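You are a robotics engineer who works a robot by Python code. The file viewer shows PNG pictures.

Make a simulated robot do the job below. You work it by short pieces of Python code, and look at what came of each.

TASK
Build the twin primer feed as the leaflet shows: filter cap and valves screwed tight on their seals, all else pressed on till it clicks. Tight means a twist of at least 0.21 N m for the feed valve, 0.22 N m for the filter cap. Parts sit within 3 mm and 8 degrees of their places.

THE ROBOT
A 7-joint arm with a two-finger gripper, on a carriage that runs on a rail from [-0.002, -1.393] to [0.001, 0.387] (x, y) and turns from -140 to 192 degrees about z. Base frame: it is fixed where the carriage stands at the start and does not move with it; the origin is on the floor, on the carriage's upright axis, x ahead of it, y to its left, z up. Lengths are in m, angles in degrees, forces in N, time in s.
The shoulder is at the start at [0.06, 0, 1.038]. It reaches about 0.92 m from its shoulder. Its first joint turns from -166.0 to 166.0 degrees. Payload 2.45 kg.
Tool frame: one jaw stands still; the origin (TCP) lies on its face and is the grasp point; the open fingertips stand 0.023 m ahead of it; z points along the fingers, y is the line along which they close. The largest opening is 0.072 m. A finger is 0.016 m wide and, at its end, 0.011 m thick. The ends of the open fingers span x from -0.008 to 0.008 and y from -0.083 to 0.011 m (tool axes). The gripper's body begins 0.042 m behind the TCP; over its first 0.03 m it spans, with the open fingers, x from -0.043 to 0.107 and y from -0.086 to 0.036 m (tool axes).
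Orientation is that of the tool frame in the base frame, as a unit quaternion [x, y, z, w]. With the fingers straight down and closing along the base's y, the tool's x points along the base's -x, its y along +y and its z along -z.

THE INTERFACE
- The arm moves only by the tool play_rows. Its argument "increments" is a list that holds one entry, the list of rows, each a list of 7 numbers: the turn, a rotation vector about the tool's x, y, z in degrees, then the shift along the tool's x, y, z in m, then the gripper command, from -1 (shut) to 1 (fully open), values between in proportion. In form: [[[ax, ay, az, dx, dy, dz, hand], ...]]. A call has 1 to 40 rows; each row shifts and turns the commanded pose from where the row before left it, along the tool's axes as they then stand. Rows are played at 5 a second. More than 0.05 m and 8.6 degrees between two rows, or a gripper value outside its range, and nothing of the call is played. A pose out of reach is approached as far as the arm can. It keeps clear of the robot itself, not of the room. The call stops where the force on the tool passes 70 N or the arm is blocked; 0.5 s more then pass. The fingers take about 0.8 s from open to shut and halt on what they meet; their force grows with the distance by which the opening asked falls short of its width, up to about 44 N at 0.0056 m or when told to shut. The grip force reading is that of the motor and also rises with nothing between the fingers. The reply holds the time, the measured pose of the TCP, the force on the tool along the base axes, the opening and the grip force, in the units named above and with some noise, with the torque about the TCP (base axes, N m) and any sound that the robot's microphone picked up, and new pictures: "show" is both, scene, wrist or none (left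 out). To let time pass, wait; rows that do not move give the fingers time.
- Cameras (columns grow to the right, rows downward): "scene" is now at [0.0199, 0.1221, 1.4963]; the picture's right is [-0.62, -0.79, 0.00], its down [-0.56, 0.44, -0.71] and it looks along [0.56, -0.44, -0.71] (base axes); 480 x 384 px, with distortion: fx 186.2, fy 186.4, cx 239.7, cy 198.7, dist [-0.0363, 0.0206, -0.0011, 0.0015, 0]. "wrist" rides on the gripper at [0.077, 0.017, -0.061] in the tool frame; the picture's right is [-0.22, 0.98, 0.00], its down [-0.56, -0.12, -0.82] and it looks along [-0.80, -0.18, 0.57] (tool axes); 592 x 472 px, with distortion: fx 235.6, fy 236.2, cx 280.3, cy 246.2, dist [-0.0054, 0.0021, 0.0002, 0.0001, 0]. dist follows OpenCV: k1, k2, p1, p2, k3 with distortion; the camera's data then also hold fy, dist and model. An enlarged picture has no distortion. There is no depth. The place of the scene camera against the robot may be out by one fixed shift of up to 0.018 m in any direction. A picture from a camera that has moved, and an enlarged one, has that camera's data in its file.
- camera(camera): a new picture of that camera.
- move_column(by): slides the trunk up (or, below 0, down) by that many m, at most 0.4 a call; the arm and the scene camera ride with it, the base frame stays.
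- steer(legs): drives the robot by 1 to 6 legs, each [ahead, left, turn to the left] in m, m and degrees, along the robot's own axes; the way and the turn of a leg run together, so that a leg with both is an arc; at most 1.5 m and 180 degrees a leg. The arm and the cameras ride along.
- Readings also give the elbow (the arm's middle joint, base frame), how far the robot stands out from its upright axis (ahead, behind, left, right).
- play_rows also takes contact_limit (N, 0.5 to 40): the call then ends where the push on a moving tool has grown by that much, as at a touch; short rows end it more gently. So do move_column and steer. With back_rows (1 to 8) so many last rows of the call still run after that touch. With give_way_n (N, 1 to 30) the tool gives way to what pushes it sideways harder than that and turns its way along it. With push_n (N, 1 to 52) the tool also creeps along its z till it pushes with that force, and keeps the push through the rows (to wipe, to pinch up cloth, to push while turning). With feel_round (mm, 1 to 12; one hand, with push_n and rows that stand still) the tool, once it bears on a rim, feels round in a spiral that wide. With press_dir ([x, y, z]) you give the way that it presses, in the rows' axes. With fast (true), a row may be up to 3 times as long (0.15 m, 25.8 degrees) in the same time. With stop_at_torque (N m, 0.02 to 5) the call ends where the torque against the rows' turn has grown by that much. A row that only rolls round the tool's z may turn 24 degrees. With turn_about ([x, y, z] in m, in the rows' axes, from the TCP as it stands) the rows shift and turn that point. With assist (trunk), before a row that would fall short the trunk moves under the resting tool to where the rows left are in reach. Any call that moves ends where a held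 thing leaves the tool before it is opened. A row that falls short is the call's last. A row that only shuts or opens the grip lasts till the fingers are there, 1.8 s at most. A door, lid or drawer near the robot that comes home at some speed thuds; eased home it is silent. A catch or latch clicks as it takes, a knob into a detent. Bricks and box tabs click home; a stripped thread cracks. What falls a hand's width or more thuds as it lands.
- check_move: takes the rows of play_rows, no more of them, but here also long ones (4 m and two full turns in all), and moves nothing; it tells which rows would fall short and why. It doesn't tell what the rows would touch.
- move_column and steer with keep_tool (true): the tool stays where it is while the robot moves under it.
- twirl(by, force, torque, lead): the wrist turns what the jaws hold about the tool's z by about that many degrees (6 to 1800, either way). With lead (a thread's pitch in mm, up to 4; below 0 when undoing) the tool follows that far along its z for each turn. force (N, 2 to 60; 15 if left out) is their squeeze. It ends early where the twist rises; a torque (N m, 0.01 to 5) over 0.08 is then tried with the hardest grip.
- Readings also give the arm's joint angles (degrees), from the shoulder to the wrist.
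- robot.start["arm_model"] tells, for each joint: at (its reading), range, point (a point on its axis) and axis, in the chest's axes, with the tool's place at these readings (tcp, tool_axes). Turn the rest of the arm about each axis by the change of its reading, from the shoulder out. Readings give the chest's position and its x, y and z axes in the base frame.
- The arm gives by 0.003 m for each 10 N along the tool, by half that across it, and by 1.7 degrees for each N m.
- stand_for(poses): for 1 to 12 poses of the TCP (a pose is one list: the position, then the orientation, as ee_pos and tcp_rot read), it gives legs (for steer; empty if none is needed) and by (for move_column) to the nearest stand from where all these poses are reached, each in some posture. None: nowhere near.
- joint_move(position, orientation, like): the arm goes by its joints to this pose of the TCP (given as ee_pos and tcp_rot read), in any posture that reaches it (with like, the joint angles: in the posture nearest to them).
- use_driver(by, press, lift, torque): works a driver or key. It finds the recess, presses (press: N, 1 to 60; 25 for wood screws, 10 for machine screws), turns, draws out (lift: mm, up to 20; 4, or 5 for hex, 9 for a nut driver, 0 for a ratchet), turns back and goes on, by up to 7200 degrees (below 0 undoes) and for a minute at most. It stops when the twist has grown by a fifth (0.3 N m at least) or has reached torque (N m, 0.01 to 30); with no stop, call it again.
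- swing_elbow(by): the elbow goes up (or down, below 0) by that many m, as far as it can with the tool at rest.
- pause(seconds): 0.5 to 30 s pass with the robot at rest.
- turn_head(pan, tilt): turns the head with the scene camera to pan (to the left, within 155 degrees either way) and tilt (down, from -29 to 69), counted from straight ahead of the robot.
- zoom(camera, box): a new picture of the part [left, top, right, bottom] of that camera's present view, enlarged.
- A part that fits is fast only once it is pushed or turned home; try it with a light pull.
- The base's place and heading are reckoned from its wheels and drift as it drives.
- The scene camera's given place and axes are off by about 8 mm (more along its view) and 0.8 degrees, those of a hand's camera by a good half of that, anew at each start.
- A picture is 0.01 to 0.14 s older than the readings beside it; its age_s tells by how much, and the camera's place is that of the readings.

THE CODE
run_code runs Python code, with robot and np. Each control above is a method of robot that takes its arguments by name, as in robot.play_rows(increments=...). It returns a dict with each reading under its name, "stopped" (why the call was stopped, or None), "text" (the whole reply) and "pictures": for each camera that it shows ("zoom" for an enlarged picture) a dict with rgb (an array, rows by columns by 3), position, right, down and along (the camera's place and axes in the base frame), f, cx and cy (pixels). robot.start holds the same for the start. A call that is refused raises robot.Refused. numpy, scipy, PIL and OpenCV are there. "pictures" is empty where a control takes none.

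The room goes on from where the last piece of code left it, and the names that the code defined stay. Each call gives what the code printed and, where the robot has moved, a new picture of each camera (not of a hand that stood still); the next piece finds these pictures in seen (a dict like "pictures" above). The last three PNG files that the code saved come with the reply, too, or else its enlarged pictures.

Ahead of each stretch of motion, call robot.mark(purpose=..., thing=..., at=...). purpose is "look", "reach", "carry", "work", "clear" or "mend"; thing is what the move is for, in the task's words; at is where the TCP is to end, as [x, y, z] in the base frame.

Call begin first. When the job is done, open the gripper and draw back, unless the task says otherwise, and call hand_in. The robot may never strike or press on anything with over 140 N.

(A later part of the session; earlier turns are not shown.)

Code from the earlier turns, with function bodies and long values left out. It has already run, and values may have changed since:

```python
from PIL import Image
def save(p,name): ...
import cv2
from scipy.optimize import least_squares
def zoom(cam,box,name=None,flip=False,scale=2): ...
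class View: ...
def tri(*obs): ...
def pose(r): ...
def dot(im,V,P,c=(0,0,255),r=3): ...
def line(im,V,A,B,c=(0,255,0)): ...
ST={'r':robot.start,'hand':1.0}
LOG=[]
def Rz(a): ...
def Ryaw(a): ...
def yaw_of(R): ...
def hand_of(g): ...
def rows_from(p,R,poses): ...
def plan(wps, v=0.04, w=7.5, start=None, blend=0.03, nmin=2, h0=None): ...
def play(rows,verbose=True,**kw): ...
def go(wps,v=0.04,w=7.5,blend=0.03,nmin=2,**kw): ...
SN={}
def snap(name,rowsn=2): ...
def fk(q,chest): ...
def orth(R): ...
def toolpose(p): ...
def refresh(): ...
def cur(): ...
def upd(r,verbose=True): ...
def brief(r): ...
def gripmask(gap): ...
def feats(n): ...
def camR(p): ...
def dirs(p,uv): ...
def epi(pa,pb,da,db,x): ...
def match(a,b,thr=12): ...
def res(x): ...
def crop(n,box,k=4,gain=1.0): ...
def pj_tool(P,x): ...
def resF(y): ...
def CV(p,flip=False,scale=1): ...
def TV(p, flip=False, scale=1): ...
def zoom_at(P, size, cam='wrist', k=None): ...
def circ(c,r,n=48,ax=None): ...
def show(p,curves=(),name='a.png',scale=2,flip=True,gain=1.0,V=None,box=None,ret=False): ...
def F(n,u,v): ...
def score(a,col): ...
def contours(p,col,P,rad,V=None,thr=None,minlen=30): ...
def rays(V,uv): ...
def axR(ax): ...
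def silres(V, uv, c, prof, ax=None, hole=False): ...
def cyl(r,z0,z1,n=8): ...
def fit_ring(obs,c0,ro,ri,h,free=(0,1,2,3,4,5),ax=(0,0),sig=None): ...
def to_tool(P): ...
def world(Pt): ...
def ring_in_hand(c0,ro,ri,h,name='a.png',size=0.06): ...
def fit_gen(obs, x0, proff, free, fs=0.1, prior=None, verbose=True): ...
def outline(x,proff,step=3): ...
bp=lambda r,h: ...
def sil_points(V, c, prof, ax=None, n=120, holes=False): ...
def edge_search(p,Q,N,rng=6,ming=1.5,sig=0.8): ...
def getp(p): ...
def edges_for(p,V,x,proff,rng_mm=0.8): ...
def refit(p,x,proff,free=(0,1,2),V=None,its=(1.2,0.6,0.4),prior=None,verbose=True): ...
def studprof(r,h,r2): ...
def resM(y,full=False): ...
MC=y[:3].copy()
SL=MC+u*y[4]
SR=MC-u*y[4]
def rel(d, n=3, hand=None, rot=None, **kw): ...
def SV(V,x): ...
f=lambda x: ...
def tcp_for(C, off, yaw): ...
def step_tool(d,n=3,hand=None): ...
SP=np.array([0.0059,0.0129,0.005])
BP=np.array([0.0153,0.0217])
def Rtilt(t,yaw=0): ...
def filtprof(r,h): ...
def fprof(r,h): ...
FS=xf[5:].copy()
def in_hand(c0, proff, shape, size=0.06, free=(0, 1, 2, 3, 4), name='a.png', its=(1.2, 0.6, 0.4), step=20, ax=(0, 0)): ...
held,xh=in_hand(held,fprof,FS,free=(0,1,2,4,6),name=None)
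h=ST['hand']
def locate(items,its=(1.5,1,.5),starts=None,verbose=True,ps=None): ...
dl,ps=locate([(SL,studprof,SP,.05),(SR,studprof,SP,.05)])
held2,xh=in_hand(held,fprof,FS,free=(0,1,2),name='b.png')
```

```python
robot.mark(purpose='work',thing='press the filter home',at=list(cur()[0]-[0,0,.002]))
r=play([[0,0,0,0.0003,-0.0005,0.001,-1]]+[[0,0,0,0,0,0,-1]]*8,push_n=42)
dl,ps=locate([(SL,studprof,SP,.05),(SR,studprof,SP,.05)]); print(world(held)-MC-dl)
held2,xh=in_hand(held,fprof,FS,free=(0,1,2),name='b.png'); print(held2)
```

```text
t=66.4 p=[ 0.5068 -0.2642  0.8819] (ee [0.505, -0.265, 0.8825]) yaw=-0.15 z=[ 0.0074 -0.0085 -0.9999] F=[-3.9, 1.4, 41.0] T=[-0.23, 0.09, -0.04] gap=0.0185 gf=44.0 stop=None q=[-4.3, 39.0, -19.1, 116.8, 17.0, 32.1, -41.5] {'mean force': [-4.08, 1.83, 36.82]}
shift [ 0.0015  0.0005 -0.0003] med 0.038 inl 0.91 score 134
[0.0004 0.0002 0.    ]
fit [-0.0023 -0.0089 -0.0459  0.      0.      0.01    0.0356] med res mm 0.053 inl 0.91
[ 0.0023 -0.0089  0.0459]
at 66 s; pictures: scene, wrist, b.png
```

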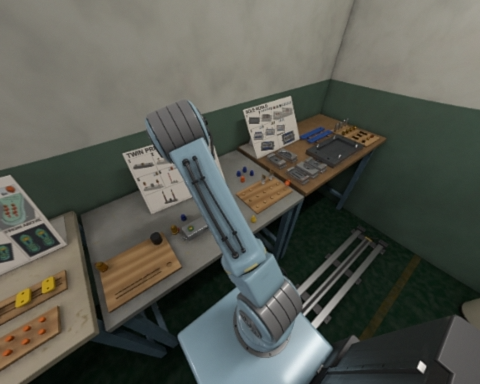

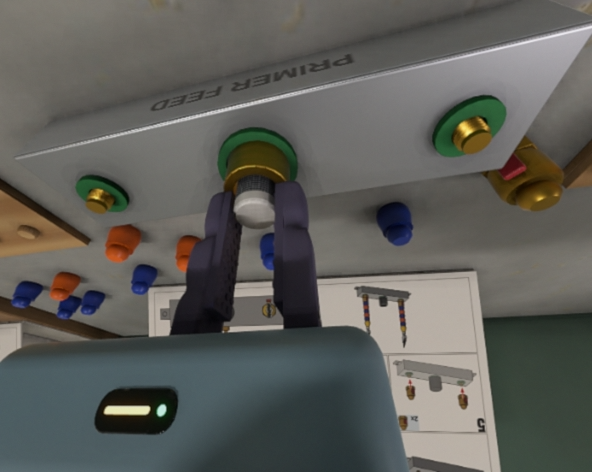

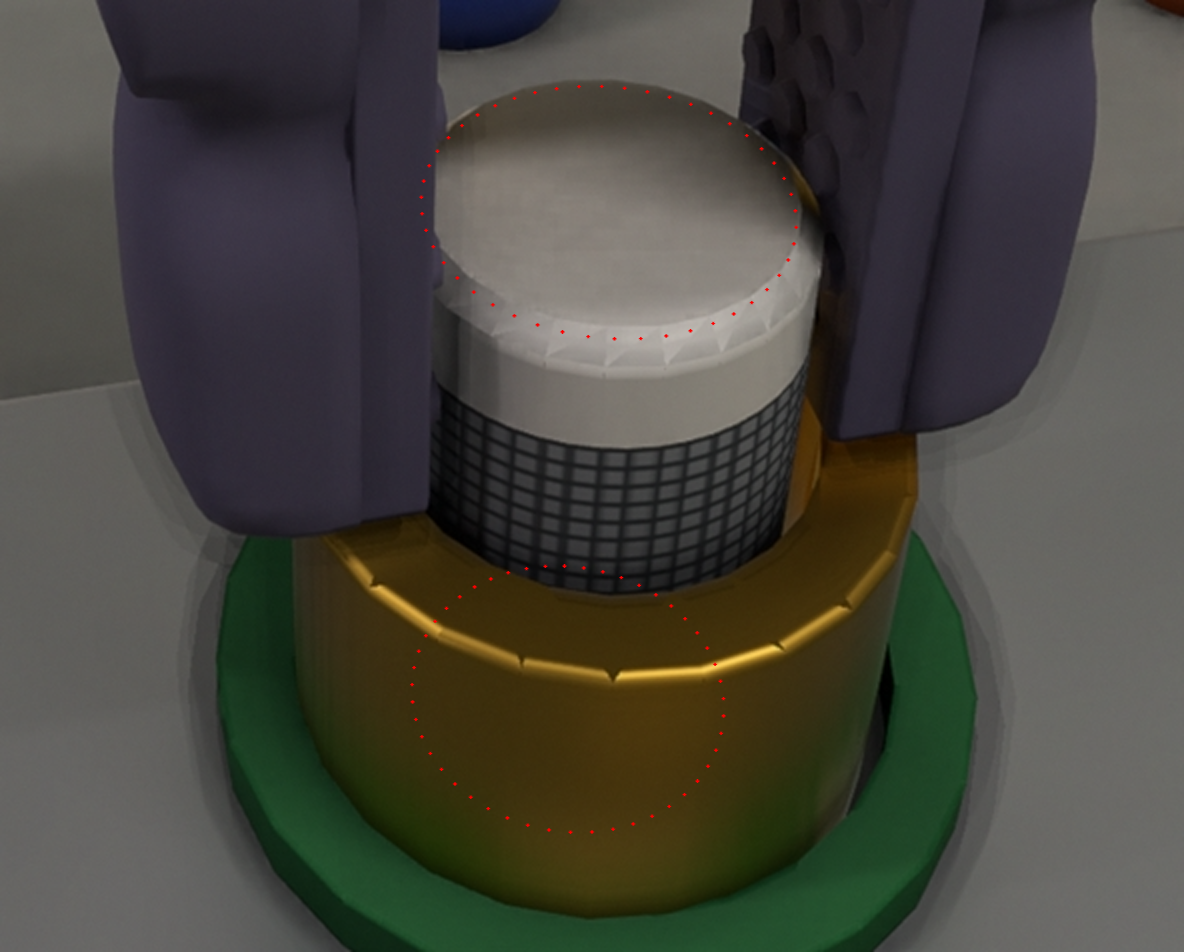

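```python
def capprof(r,h,c): return np.r_[cyl(r,0,h-c,14),[[r-c*.3,h-c*.3],[r-c,h]]]
xc=np.array([.5484,-.0427,.812,0,0,.0215,.040,.003])
for rg in(2.5,1.2,.6,.5):
    ob=[(CV(n),edges_for(n,CV(n),xc,capprof,rg)) for n in('s1','s2','s5','s9','s11')]
    xc=fit_gen(ob,xc,capprof,(0,1,2,5,6,7))
for o in ob: fit_gen([o],xc,capprof,(0,1,2))
ims=[]
for n in('s2','s5','s11'):
    q=CV(n).proj(xc[:3]+[0,0,.02])[0]; w=190 if n!='s11' else 95
    ims.append(cv2.resize(show(n,outline(xc,capprof,13),box=(q[0]-w,q[1]-w,q[0]+w,q[1]+w),scale=2 if n!='s11' else 4,gain=1.8,ret=True),(600,600)))
Image.fromarray(np.hstack(ims)).save('a.png')
```

```text
fit [ 0.5497 -0.0423  0.8121  0.      0.      0.0207  0.0398  0.0048] med res mm 0.181 inl 0.46
fit [ 0.5499 -0.0423  0.812   0.      0.      0.0206  0.0399  0.005 ] med res mm 0.17 inl 0.47
fit [ 0.5499 -0.0423  0.812   0.      0.      0.0206  0.0399  0.0051] med res mm 0.144 inl 0.52
fit [ 0.5499 -0.0423  0.812   0.      0.      0.0206  0.0399  0.005 ] med res mm 0.138 inl 0.52
fit [ 0.5502 -0.0422  0.8117  0.      0.      0.0206  0.0399  0.005 ] med res mm 0.09 inl 0.66
fit [ 0.5505 -0.0419  0.8109  0.      0.      0.0206  0.0399  0.005 ] med res mm 0.084 inl 0.59
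fit [ 0.55   -0.0424  0.8123  0.      0.      0.0206  0.0399  0.005 ] med res mm 0.078 inl 0.86
fit [ 0.5492 -0.0426  0.8126  0.      0.      0.0206  0.0399  0.005 ] med res mm 0.081 inl 0.75
fit [ 0.5499 -0.0423  0.812   0.      0.      0.0206  0.0399  0.005 ] med res mm 0.118 inl 0.58
at 66 s; pictures: a.png
```

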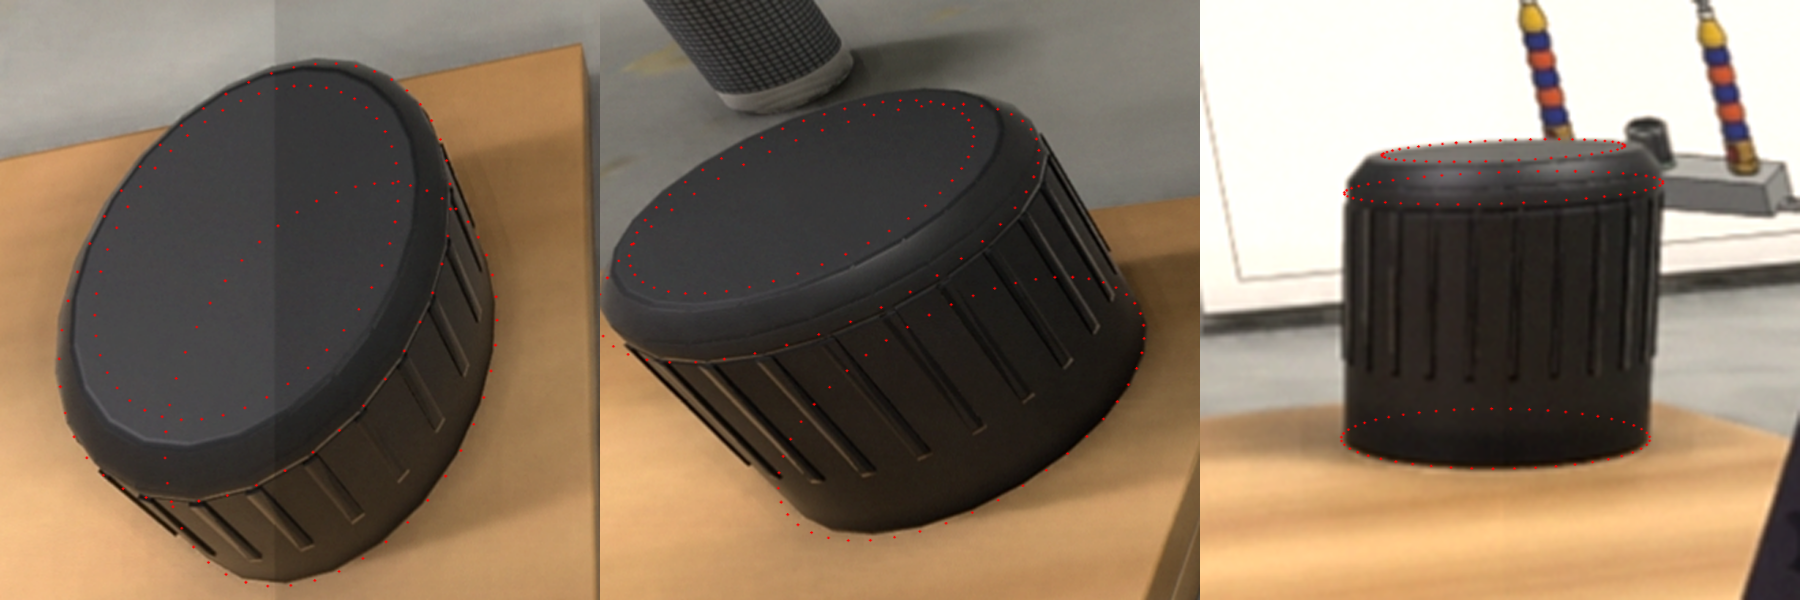

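```python
robot.mark(purpose='clear',thing='filter in the boss',at=[0.505,-0.263,0.92])
r=play([[0,0,0,0,0,-0.007,-1],[0,0,0,0,0,-0.006,-1],[0,0,0,0,0.0008,0,hand_of(.024)],[0,0,0,0,0.001,0,hand_of(.03)]])
CP=np.array([.5502,-.042,.812]); CS=np.array([.0204,.040,.004])
T=tcp_for(CP+[0,0,0.040+0.012],[0,-0.025,0.023],50)
robot.mark(purpose='reach',thing='filter cap',at=list(T-[0,0,.038]))
p_,R_=cur()
go([(p_+[0,0,0.04],Ryaw(0),hand_of(.036)),(T+[0,-0.015,0.03],Ryaw(50),hand_of(.054)),(T,Ryaw(50))],blend=0.025)
z=zoom_at(CP+[0,0,.02],0.085)
xc,e=refit(z,np.r_[CP,0,0,CS],capprof,its=(3,1.5,.8,.5)); print(to_tool(xc[:3]))
show(z,outline(xc,capprof,13),gain=1.5)
```

```text
t=67.8 p=[ 0.506  -0.2655  0.881 ] (ee [0.5064, -0.2643, 0.882]) yaw=-0.31 z=[ 0.0006 -0.0036 -1.    ] F=[-0.4, -2.8, 8.0] T=[-0.05, 0.07, 0.02] gap=0.0305 gf=0.1 stop=None q=[-4.0, 38.9, -18.8, 116.8, 16.8, 32.5, -41.4] {}
t=70.4 p=[ 0.5298 -0.0232  0.8851] (ee [0.5287, -0.0244, 0.8856]) yaw=50.13 z=[-0.0007  0.0051 -1.    ] F=[0.8, -0.8, 0.7] T=[-0.01, -0.01, 0.01] gap=0.0542 gf=0.0 stop=None q=[-24.9, 40.8, -8.4, 107.8, 1.3, 37.2, -50.5] {}
fit [ 0.5505 -0.0417  0.8111  0.      0.      0.0204  0.04    0.004 ] med res mm 0.063 inl 0.81
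[ 0.0011 -0.028   0.0739]
at 70 s; pictures: scene, wrist, a.png
```

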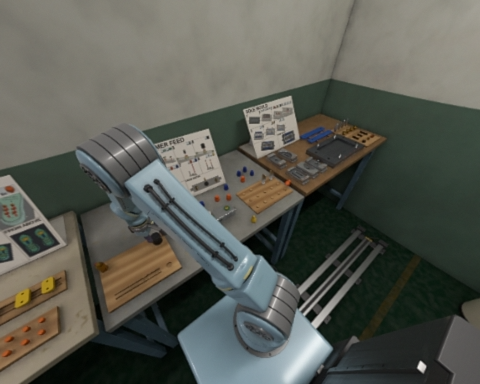

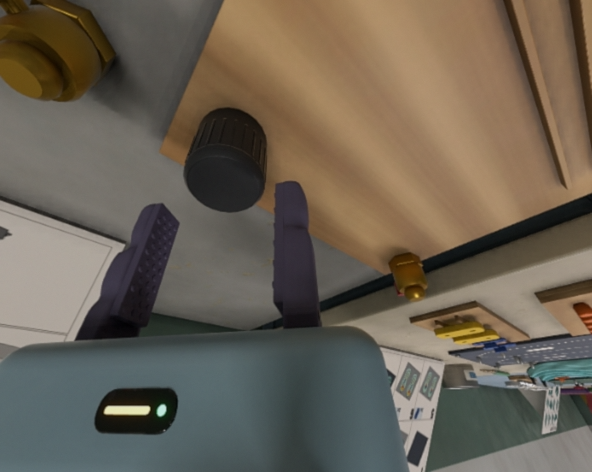

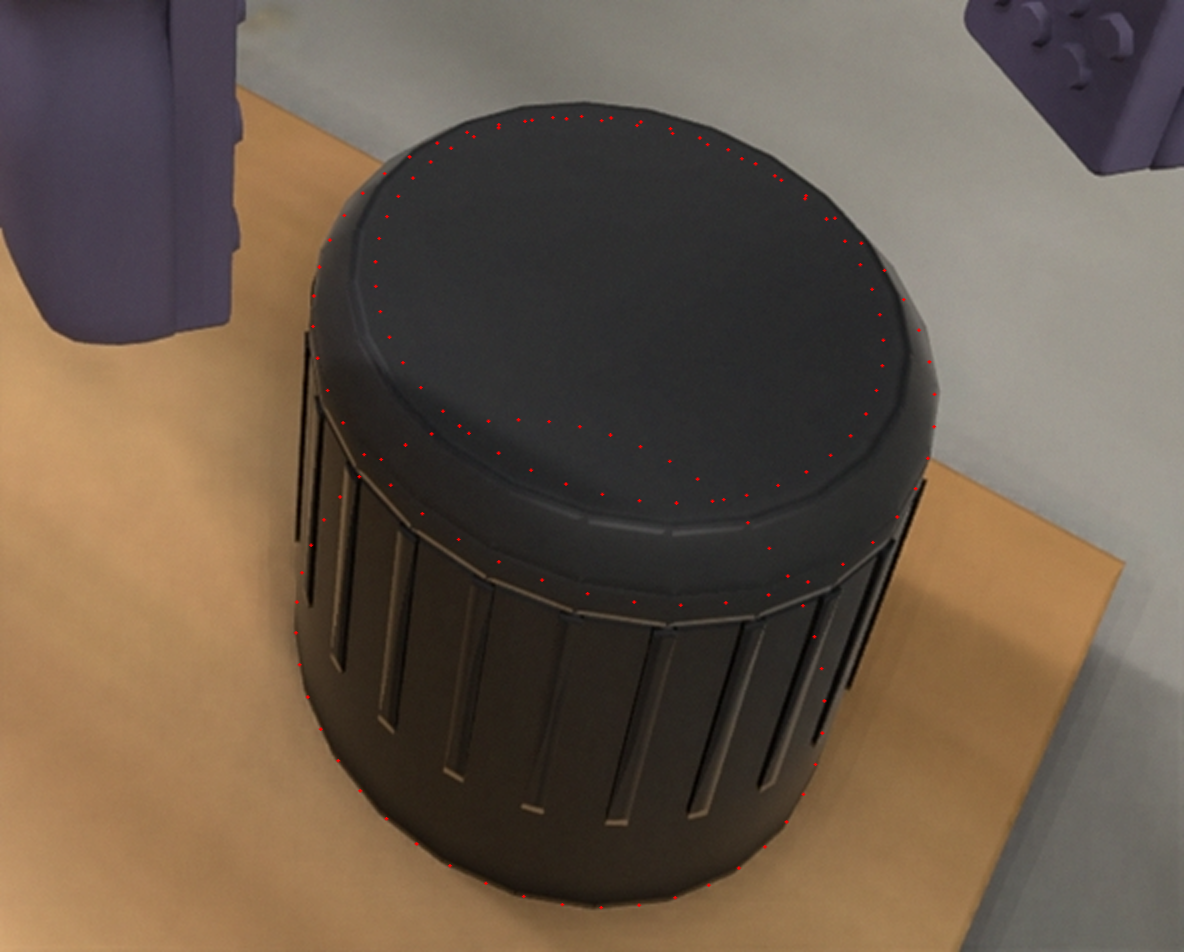

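```python
p_,R_=cur(); T=tcp_for(xc[:3],[0,-0.0235,0.037],50)
r=play(rows_from(p_,R_,[(T+[0,0,dz]+(p_-T)*[k,k,0],Ryaw(50),hand_of(g)) for dz,k,g in((.031,.5,.053),(.018,0,.051),(.006,0,.049),(0,0,.049))]))
z=zoom_at(CP+[0,0,.02],0.085)
xc,e=refit(z,xc,capprof,its=(2,1,.5)); print(to_tool(xc[:3]))
show(z,outline(xc,capprof,13),gain=1.5)
```

```text
t=71.4 p=[ 0.5324 -0.0253  0.8491] (ee [0.5327, -0.0269, 0.8486]) yaw=50.10 z=[-0.001  -0.0087 -1.    ] F=[-0.2, -0.9, -0.4] T=[0.0, 0.02, -0.03] gap=0.0489 gf=0.1 stop=None q=[-24.2, 45.2, -7.9, 107.4, 2.5, 32.7, -49.5] {}
fit [ 0.5499 -0.0406  0.8121  0.      0.      0.0204  0.04    0.004 ] med res mm 0.047 inl 0.82
[ 0.0002 -0.0231  0.0371]
at 71 s; pictures: scene, wrist, a.png
```

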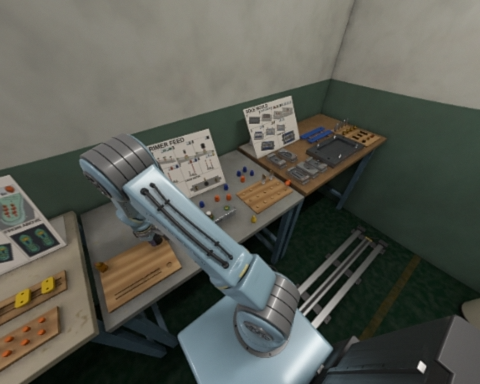

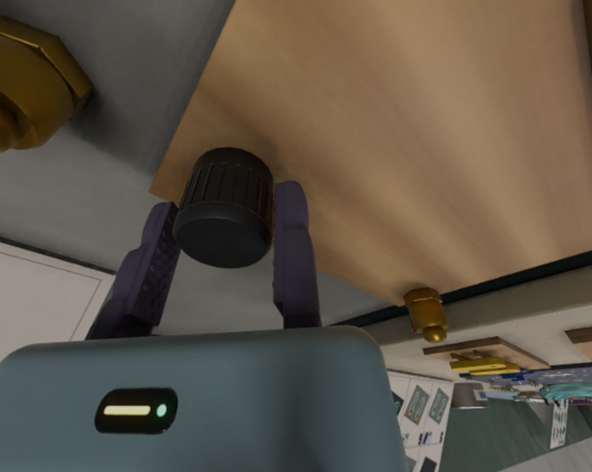

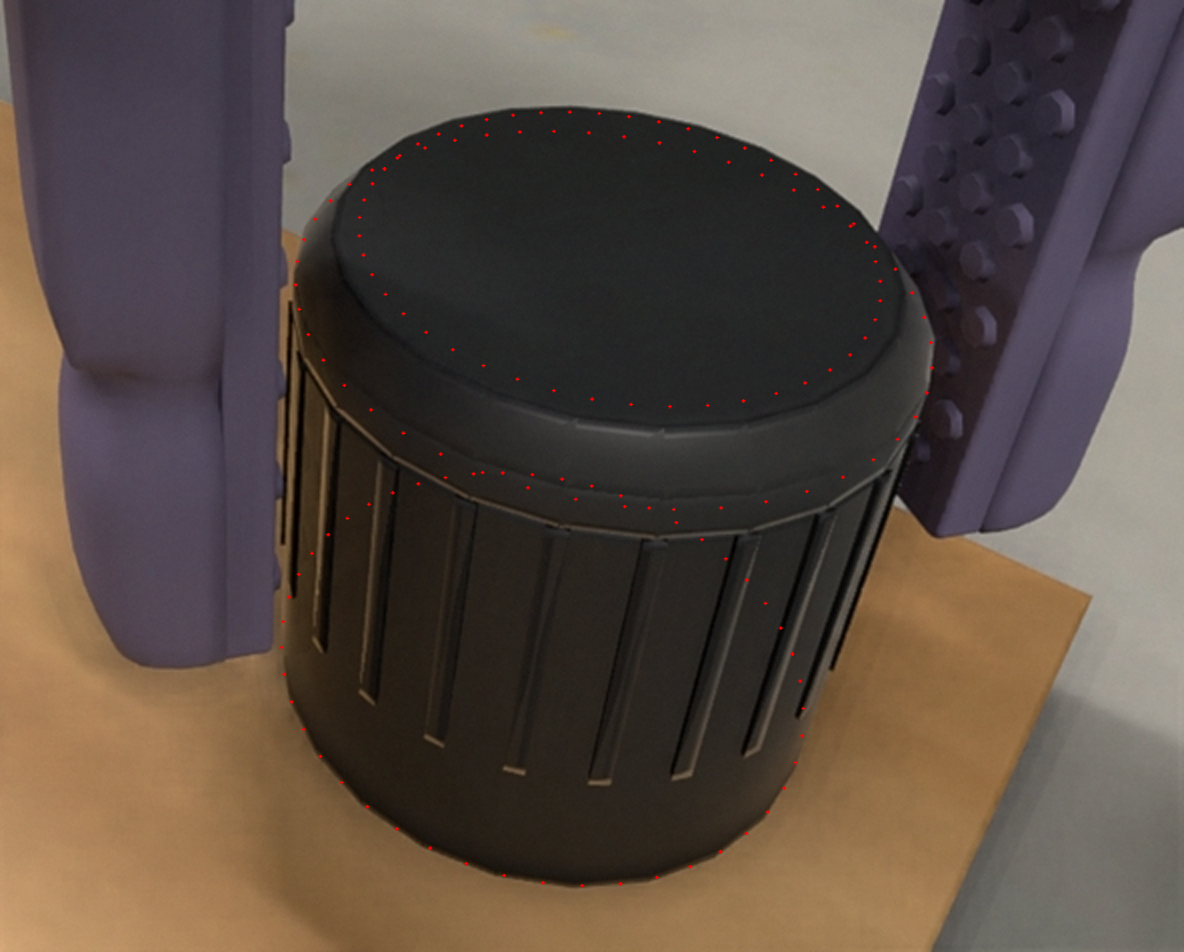

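```python
r=play([[0,0,0,0,-0.0014,0,hand_of(.045)],[0,0,0,0,-0.0013,0,hand_of(.041)],[0,0,0,0,0,0,hand_of(.034)],[0,0,0,0,0,0,hand_of(.034)],[0,0,0,0,0,0,hand_of(.034)]])
held,xh=in_hand([0,-0.02,0.037],capprof,CS,size=.085); print(held)
if r['grasp_force']>10 and abs(held[0])<.003 and abs(xh[3])<.05:
    T=tcp_for(MC+[0,0,0.0356+0.016],held,100)
    robot.mark(purpose='carry',thing='filter cap onto the boss',at=list(tcp_for(MC+[0,0,.008],held,100)))
    p_,R_=cur()
    rows=plan([(p_+[0,0,0.085],Ryaw(56)),(T+[0.005,0.02,0.015],Ryaw(100)),(T,Ryaw(100))],blend=0.03)
    print(robot.check_move(increments=[rows])['text'])
    r=play(rows); print(r.get("joints allow a turn about the tool's z of"))
    held,xh=in_hand(held,capprof,CS,size=.085); print(held)
    p=snap('s13',2); Image.fromarray(p['rgb'][::-1,::-1]).save('b.png')
```

```text
t=72.7 p=[ 0.5338 -0.0282  0.8491] (ee [0.5347, -0.0277, 0.849]) yaw=50.13 z=[-0.0012 -0.0074 -1.    ] F=[0.7, 1.4, 0.4] T=[-0.02, 0.01, 0.01] gap=0.0397 gf=41.5 stop=None q=[-24.0, 45.2, -7.8, 107.2, 2.4, 32.9, -49.7] {'mean force': [-0.07, -0.3, -0.15]}
fit [ 0.0002 -0.0202 -0.0374 -0.0152  0.0048  0.0204  0.04    0.004 ] med res mm 0.035 inl 0.94
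[-0.0002 -0.0202  0.0374]
every row is in reach
t=75.3 p=[ 0.4853 -0.2797  0.922 ] (ee [0.4844, -0.2793, 0.9199]) yaw=99.81 z=[ 0.0032  0.0035 -1.    ] F=[-0.2, -0.1, -0.4] T=[-0.01, 0.04, 0.0] gap=0.0397 gf=41.4 stop=None q=[17.2, 31.3, 5.6, 119.6, -14.2, 33.9, -116.1] {}
[360.0, -90.0]
fit [ 0.0003 -0.0202 -0.0373 -0.0089 -0.0024  0.0204  0.04    0.004 ] med res mm 0.045 inl 0.93
[-0.0003 -0.0202  0.0373]
at 75 s; pictures: scene, wrist, a.png, b.png
```

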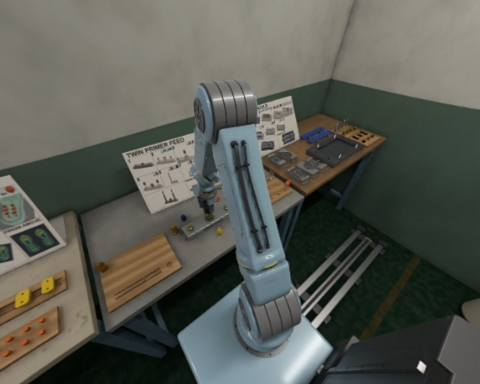

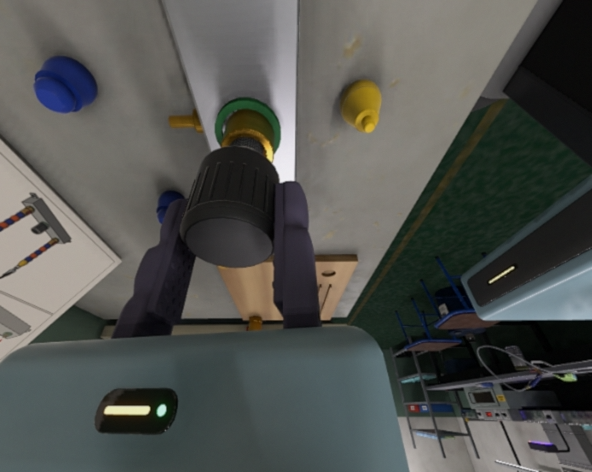

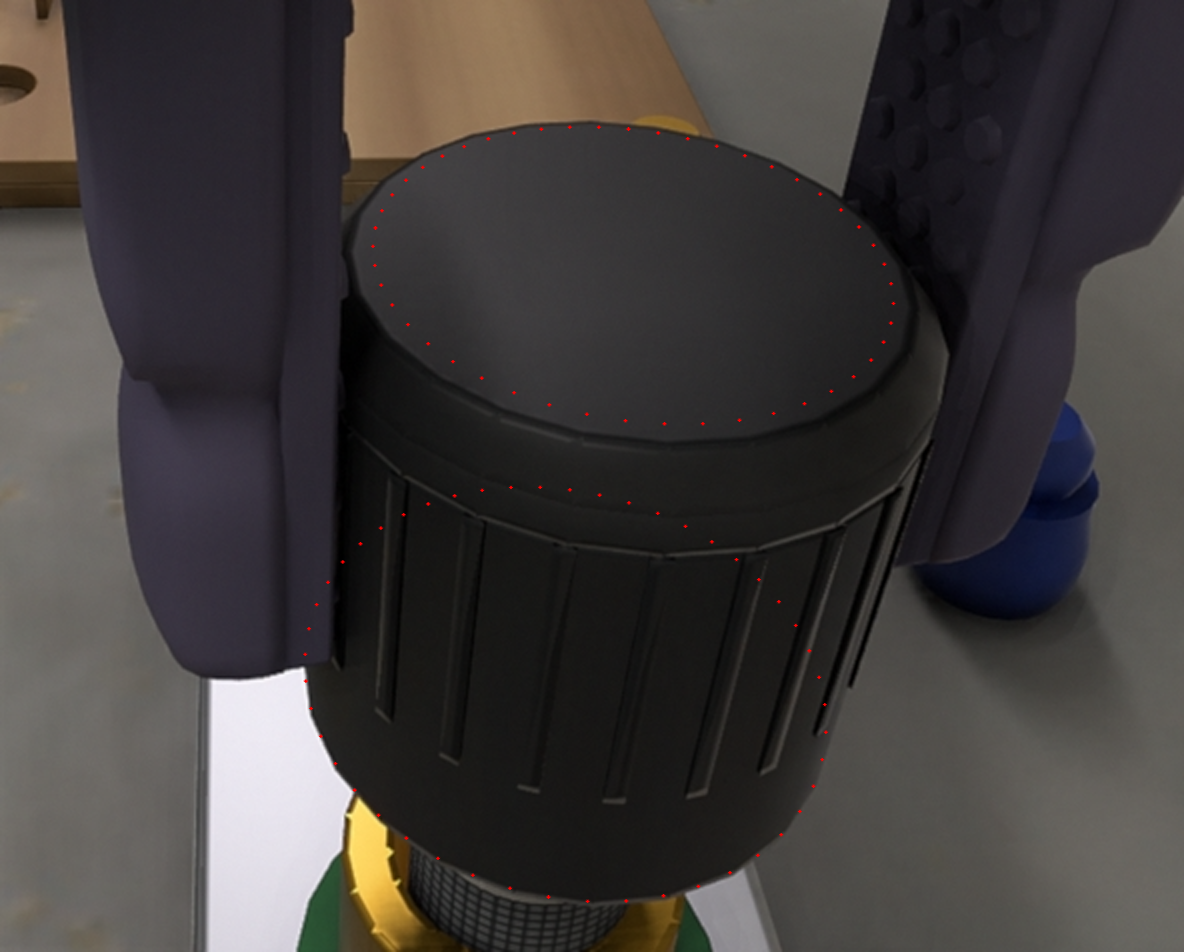

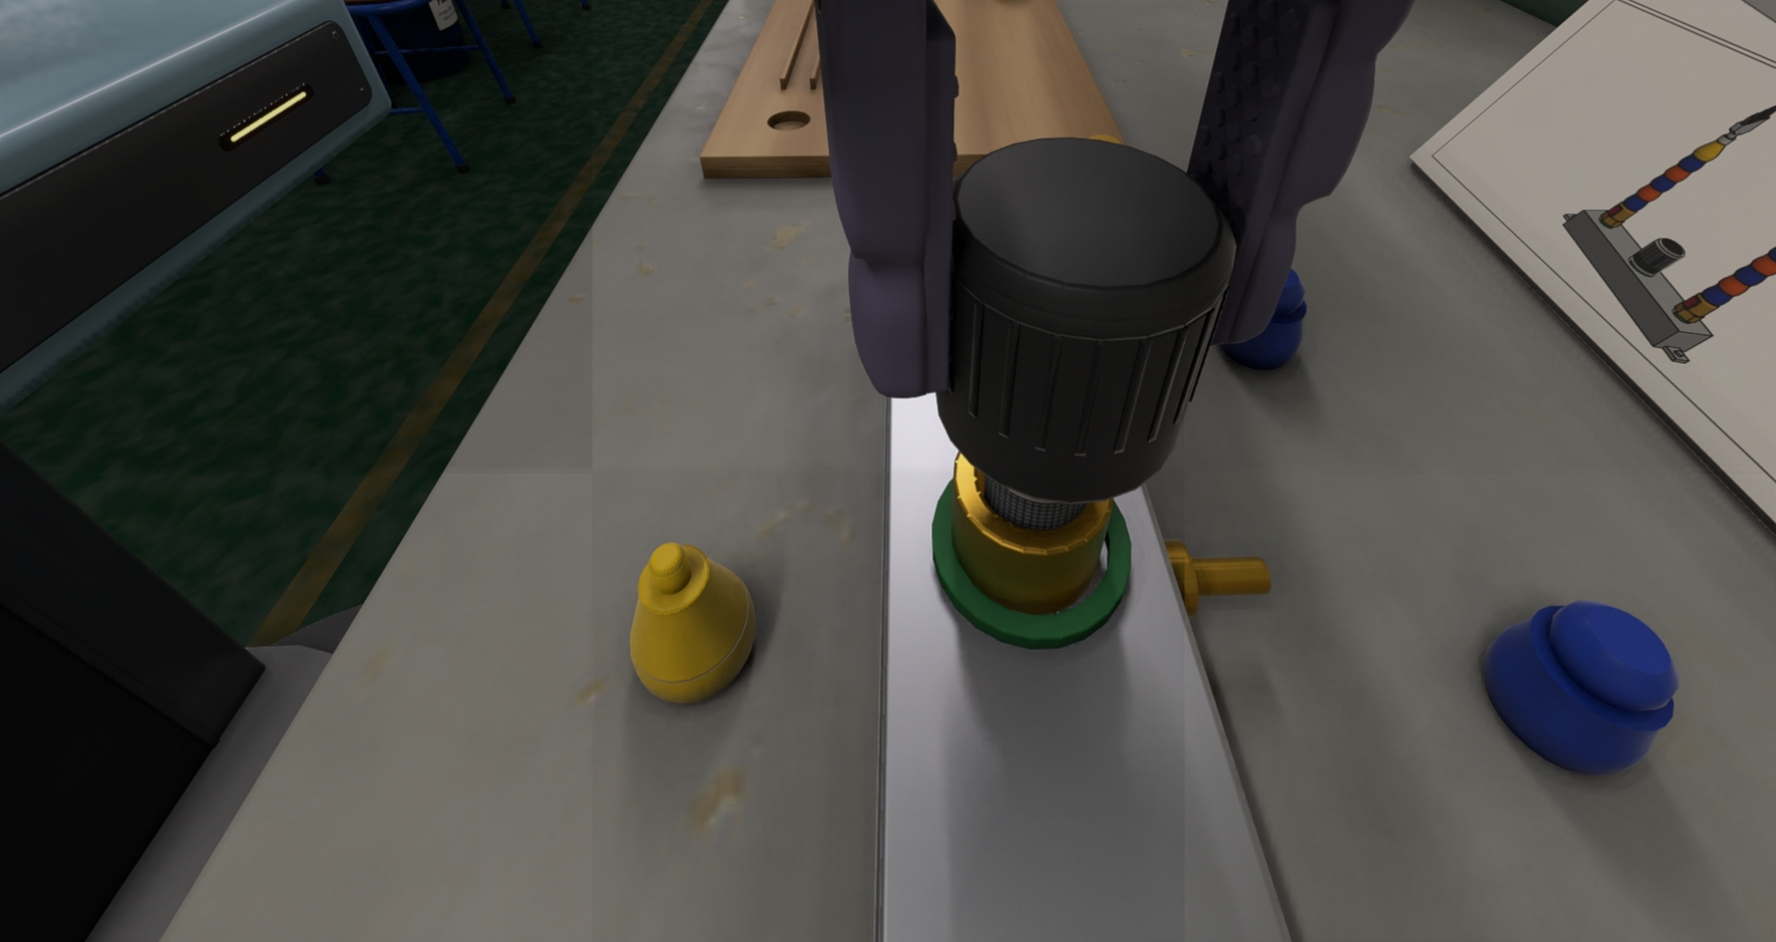

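```python
disc=lambda r:np.array([[r,0],[r,0.00005]])
dl,ps=locate([(MC,bp,BP,.06),(MC+[0,0,.0215],disc,[.0152],.06)],its=(2,1,.5))
print(world(held)-MC-dl)
show(ps[0],[circ(MC+dl+[0,0,.0217],.0153),circ(MC+dl+[0,0,.004],.0153),circ(MC+dl+[0,0,.004],.0202)])
```

```text
shift [0.0008 0.0007 0.0016] med 0.094 inl 0.64 score 65
[ 0.0009 -0.0018  0.0479]
at 75 s; pictures: a.png
```

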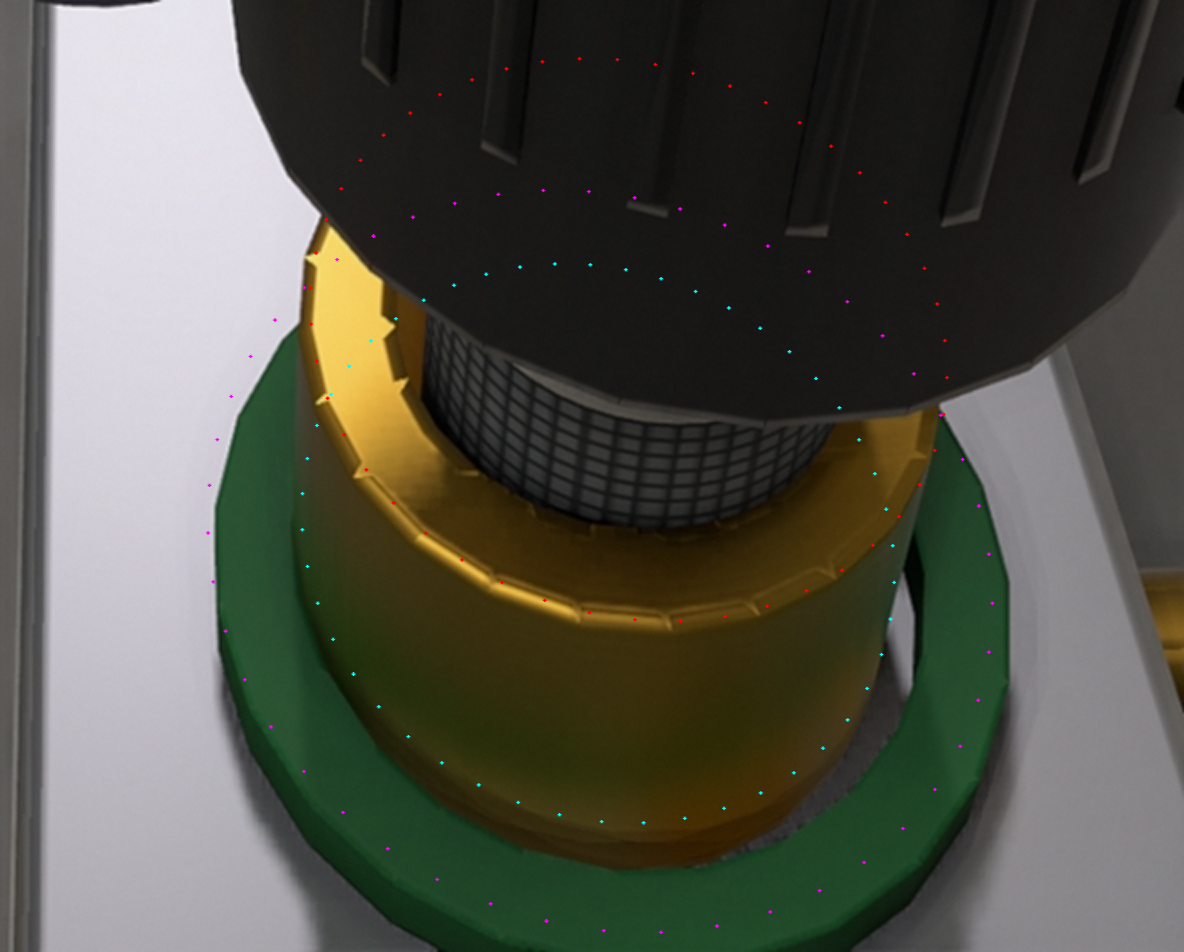

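```python
p_,R_=cur(); d=np.array([-0.001,0.0016,-0.0222])
rows=rows_from(p_,R_,[(p_+[d[0]*k,d[1]*k,z],Ryaw(100),ST['hand']) for k,z in((.6,-.004),(1,-.011),(1,-.018),(1,d[2]))])
r=play(rows)
dl,ps=locate([(MC,bp,BP,.06),(MC+[0,0,.0213],disc,[.0153],.06)],its=(2,1,.5))
print(world(held)-MC-dl)
show(ps[0],[circ(MC+dl+[0,0,.0213],.0153),circ(MC+dl+[0,0,.004],.0153),circ(world(held),.0204)])
```

```text
t=76.5 p=[ 0.4841 -0.276   0.8996] (ee [0.4845, -0.278, 0.8987]) yaw=100.13 z=[-0.0016  0.0005 -1.    ] F=[-0.4, -0.4, -0.4] T=[0.0, -0.01, 0.0] gap=0.0397 gf=41.1 stop=None q=[16.4, 33.9, 5.1, 120.2, -14.2, 30.5, -114.3] {}
shift [0.0004 0.0001 0.0014] med 0.126 inl 0.55 score 36
[-0.0002  0.0024  0.0257]
at 76 s; pictures: scene, wrist, a.png
```

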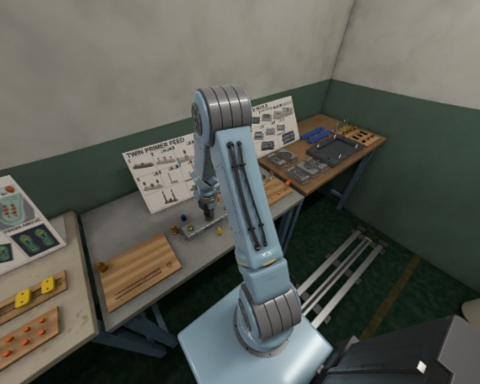

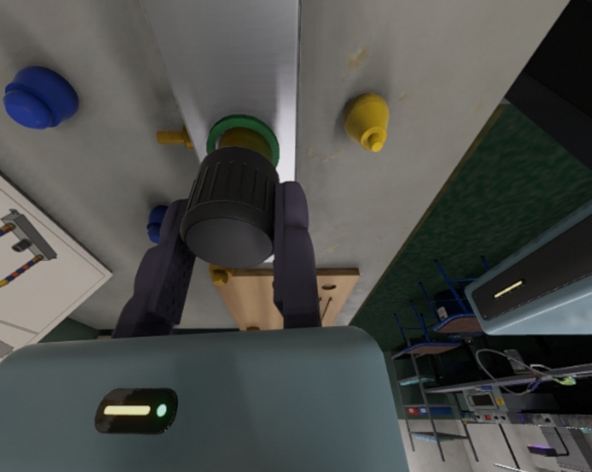

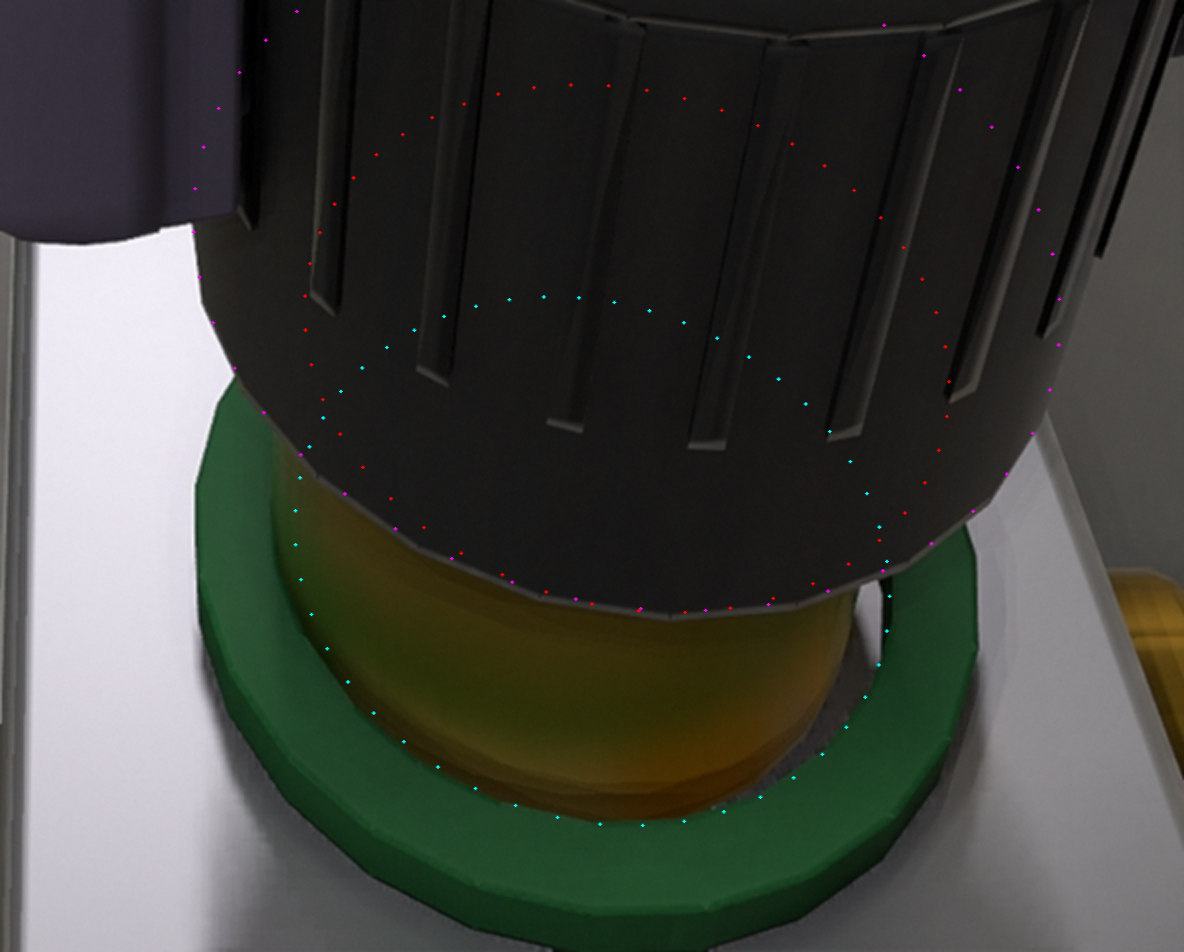

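```python
rp=lambda r,h:cyl(r,0,h,3)
p13=SN['s13']['p']
dB,_=locate([(MC,bp,BP,.06),(MC+[0,0,.0213],disc,[.0153],.06)],ps=[p13,p13],starts=[[.0007,.0005,.0016]],its=(.6,.4))
co=contours(p13,'green',MC+[0.001,0,.003],0.03)[0]
xr=fit_gen([(CV(p13),co)],np.r_[MC+dB,0,0,.0202,.0038],rp,(0,1,2)); 
xr,_=refit(p13,xr,rp,its=(.5,.3)); off=xr[:3]-MC-dB; print('seal rel boss',off)
co=contours(ps[0],'green',MC+[0.001,0,.003],0.03)[0]
xr2=fit_gen([(CV(ps[0]),co)],np.r_[xr[:3],0,0,.0202,.0038],rp,(0,1,2)); xr2,_=refit(ps[0],xr2,rp,its=(.5,.3))
cB=xr2[:3]-off; print(cB-MC,world(held)-cB)
show(ps[0],[circ(cB,.0153),circ(xr2[:3],.0202),circ(xr2[:3]+[0,0,.0038],.0202)])
```

```text
shift [ 0.0003 -0.0001  0.0027] med 0.062 inl 0.74 score 90
fit [ 0.5052 -0.2747  0.835   0.      0.      0.0202  0.0038] med res mm 0.136 inl 0.51
fit [ 0.5047 -0.2759  0.8375  0.      0.      0.0202  0.0038] med res mm 0.04 inl 0.92
seal rel boss [ 0.0008 -0.0011 -0.0003]
fit [ 0.4838 -0.3324  0.9576  0.      0.      0.0202  0.0038] med res mm 0.0 inl 1.0
numpy/_core/fromnumeric.py:3860: RuntimeWarning: Mean of empty slice.
  return _methods._mean(a, axis=axis, dtype=dtype,
numpy/_core/_methods.py:144: RuntimeWarning: invalid value encountered in scalar divide
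  ret = ret.dtype.type(ret / rcount)
fit [ 0.4838 -0.3324  0.9576  0.      0.      0.0202  0.0038] med res mm nan inl nan
[-0.0206 -0.0566  0.1227] [ 0.0209  0.0591 -0.0957]
at 76 s; pictures: a.png
```

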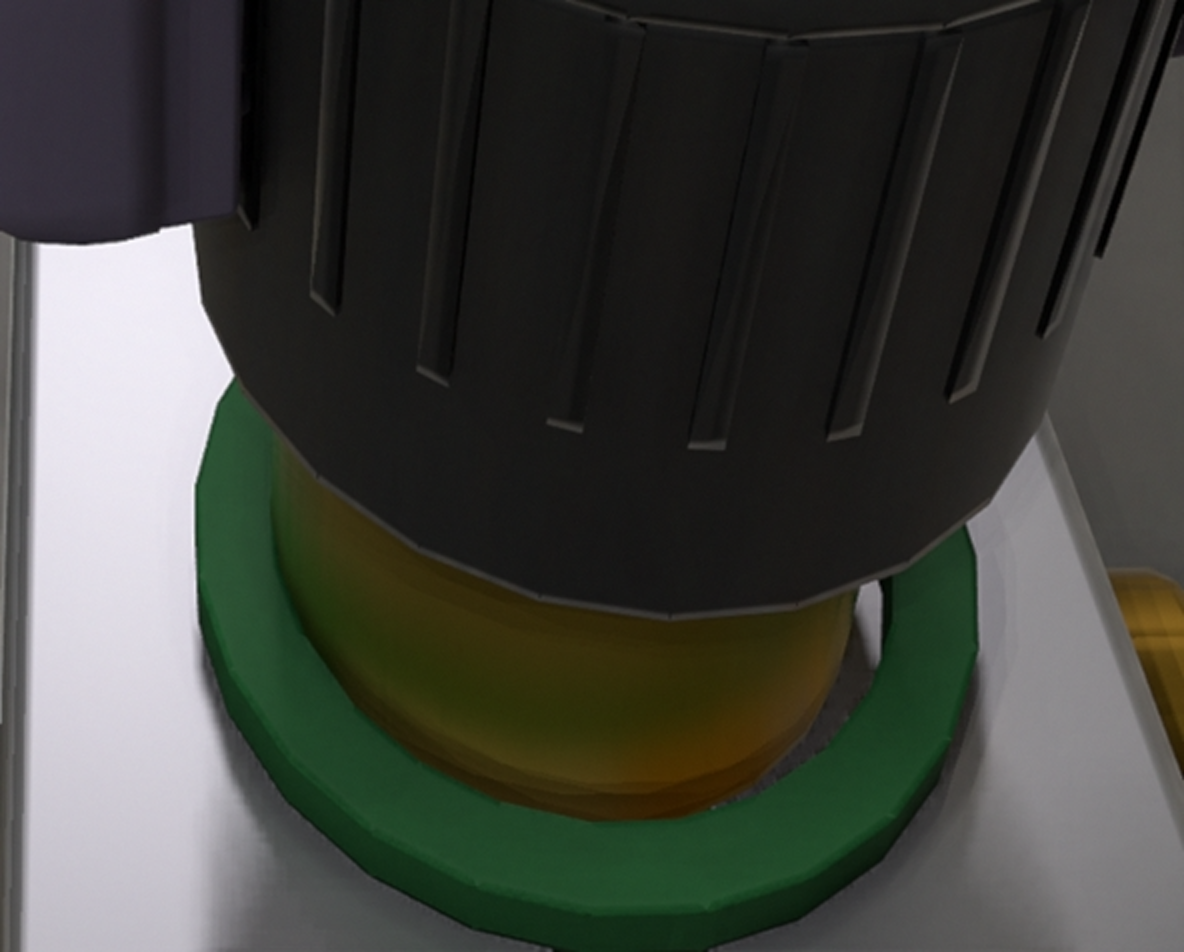

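```python
def fit_gen(obs,x0,proff,free,fs=0.1,prior=None,verbose=True):
    x0=np.array(x0,float);free=list(free)
    def f(y):
        x=x0.copy();x[free]=y;pr=proff(*x[5:]);A=[x[3],x[4],np.sqrt(max(1-x[3]**2-x[4]**2,1e-6))]
        o=np.concatenate([silres(V,c,x[:3],pr,A)*np.linalg.norm(x0[:3]-V.o)/np.linalg.norm(x[:3]-V.o) for V,c in obs])*1000
        return o if prior is None else np.r_[o,prior(x)]
    s=least_squares(f,x0[free],loss='cauchy',f_scale=fs*4,x_scale=0.001)
    s=least_squares(f,s.x,loss='cauchy',f_scale=fs,x_scale=0.001); x=x0.copy();x[free]=s.x
    ST['score']=np.sum(np.exp(-(s.fun/.12)**2))
    if verbose: print('fit',x,'med res mm',np.median(abs(s.fun)).round(3),'inl',np.mean(abs(s.fun)<0.15).round(2),'score',round(ST['score']))
    return x
z=zoom_at(MC+[0,-.005,.002],0.06)
for st in([0,0,0],[0,.001,-.001],[0,.002,-.002]):
    xr2,_=refit(z,np.r_[xr[:3]+st,0,0,.0202,.0038],rp,its=(1.5,.7,.4))
cB=xr2[:3]-off; print(cB-MC,world(held)-cB)
show(z,[circ(cB,.0153),circ(xr2[:3],.0202),circ(xr2[:3]+[0,0,.0038],.0202)])
```

```text
fit [ 0.5037 -0.2764  0.8405  0.      0.      0.0202  0.0038] med res mm 0.096 inl 0.67 score 41
fit [ 0.5038 -0.2738  0.8368  0.      0.      0.0202  0.0038] med res mm 0.043 inl 0.98 score 70
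fit [ 0.5038 -0.2738  0.8367  0.      0.      0.0202  0.0038] med res mm 0.043 inl 0.98 score 70
[-0.0006  0.002   0.0019] [0.0009 0.0005 0.0252]
at 76 s; pictures: a.png
```

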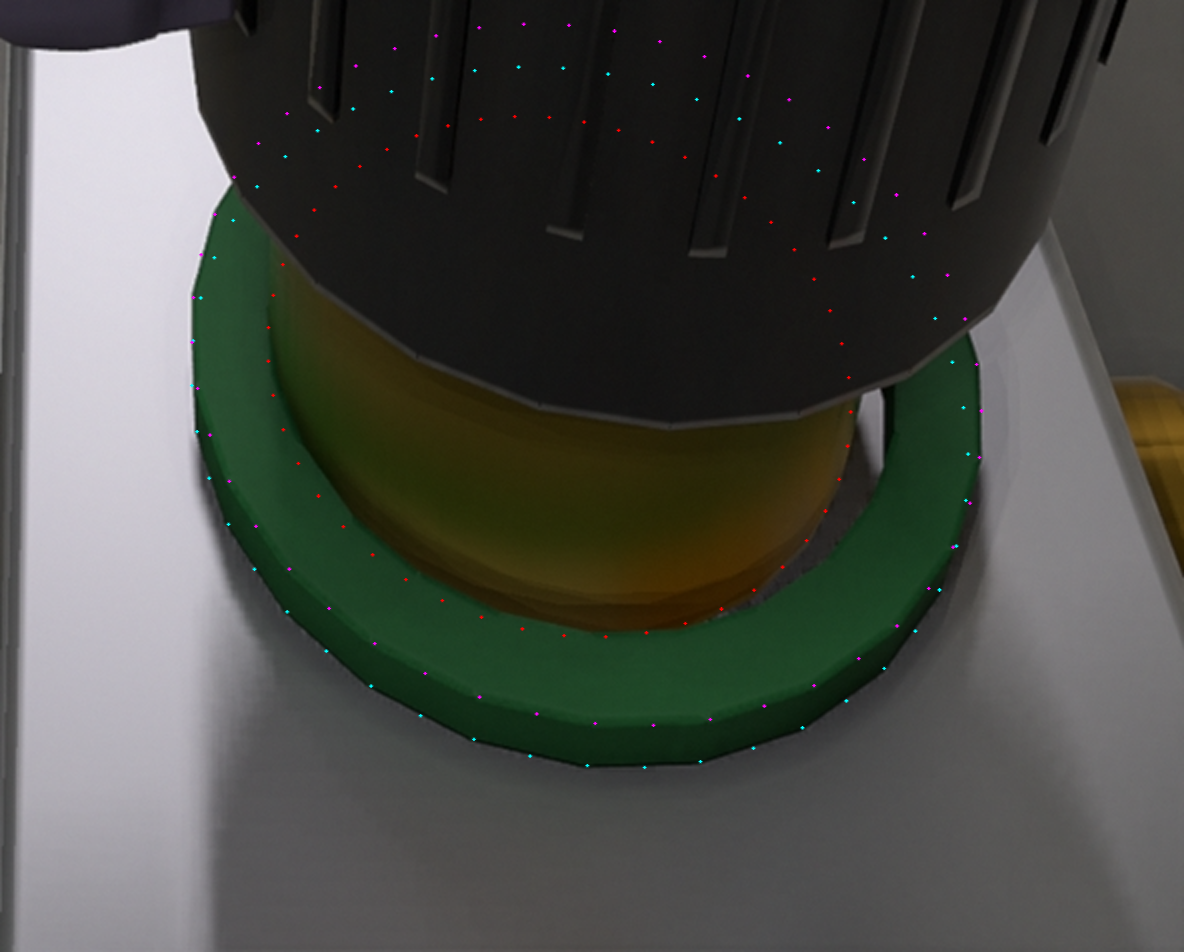

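```python
p_,R_=cur()
zs=[-0.0015,-0.004,-0.007,-0.010,-0.013,-0.016,-0.019,-0.022]
rows=rows_from(p_,R_,[(p_+[-0.0009,-0.0004,z],R_,ST['hand']) for z in zs])
r=play(rows,contact_limit=5)
def best_refit(z,x0,proff,starts,**kw):
    best=None
    for st in starts:
        x=np.array(x0,float); x[:3]+=st
        try: x,e=refit(z,x,proff,verbose=False,**kw)
        except Exception as ex: continue
        if best is None or ST['score']>best[0]: best=(ST['score'],x)
    print('best',best[1],'score',round(best[0])); return best[1]
ST5=[[0,0,0],[0,0,.0015],[0,0,-.0015],[0,.0012,0],[0,-.0012,0]]
z=zoom_at(MC+[0,-.005,.004],0.06)
xr2=best_refit(z,np.r_[MC+off+(cur()[0]-r['ee_pos']),0,0,.0202,.0038],rp,ST5,its=(1.5,.7,.4))
cB=xr2[:3]-off; print(cB-MC,world(held)-cB)
show(z,[circ(cB,.0153),circ(xr2[:3],.0202),circ(world(held),.0204)])
```

```text
t=77.8 p=[ 0.4838 -0.278   0.8947] (ee [0.484, -0.2781, 0.8952]) yaw=100.07 z=[-0.0022 -0.0005 -1.    ] F=[0.4, -0.1, 0.5] T=[0.02, 0.02, -0.01] gap=0.0397 gf=41.0 stop=stopped in row 4: the force on the tool changed by as much as was asked; the commanded pose now lies on the row's line, as far along as the tool got q=[16.5, 34.4, 5.0, 120.4, -14.2, 29.6, -114.0] {'stopped in row 4': "the force on the tool changed by as much as was asked; the commanded pose now lies on the row's line, as far along as the tool got"}
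best [ 0.5044 -0.2749  0.836   0.      0.      0.0202  0.0038] score 65
[-0.      0.0009  0.0012] [-0.     -0.0003  0.0209]
at 78 s; pictures: scene, wrist, a.png
```

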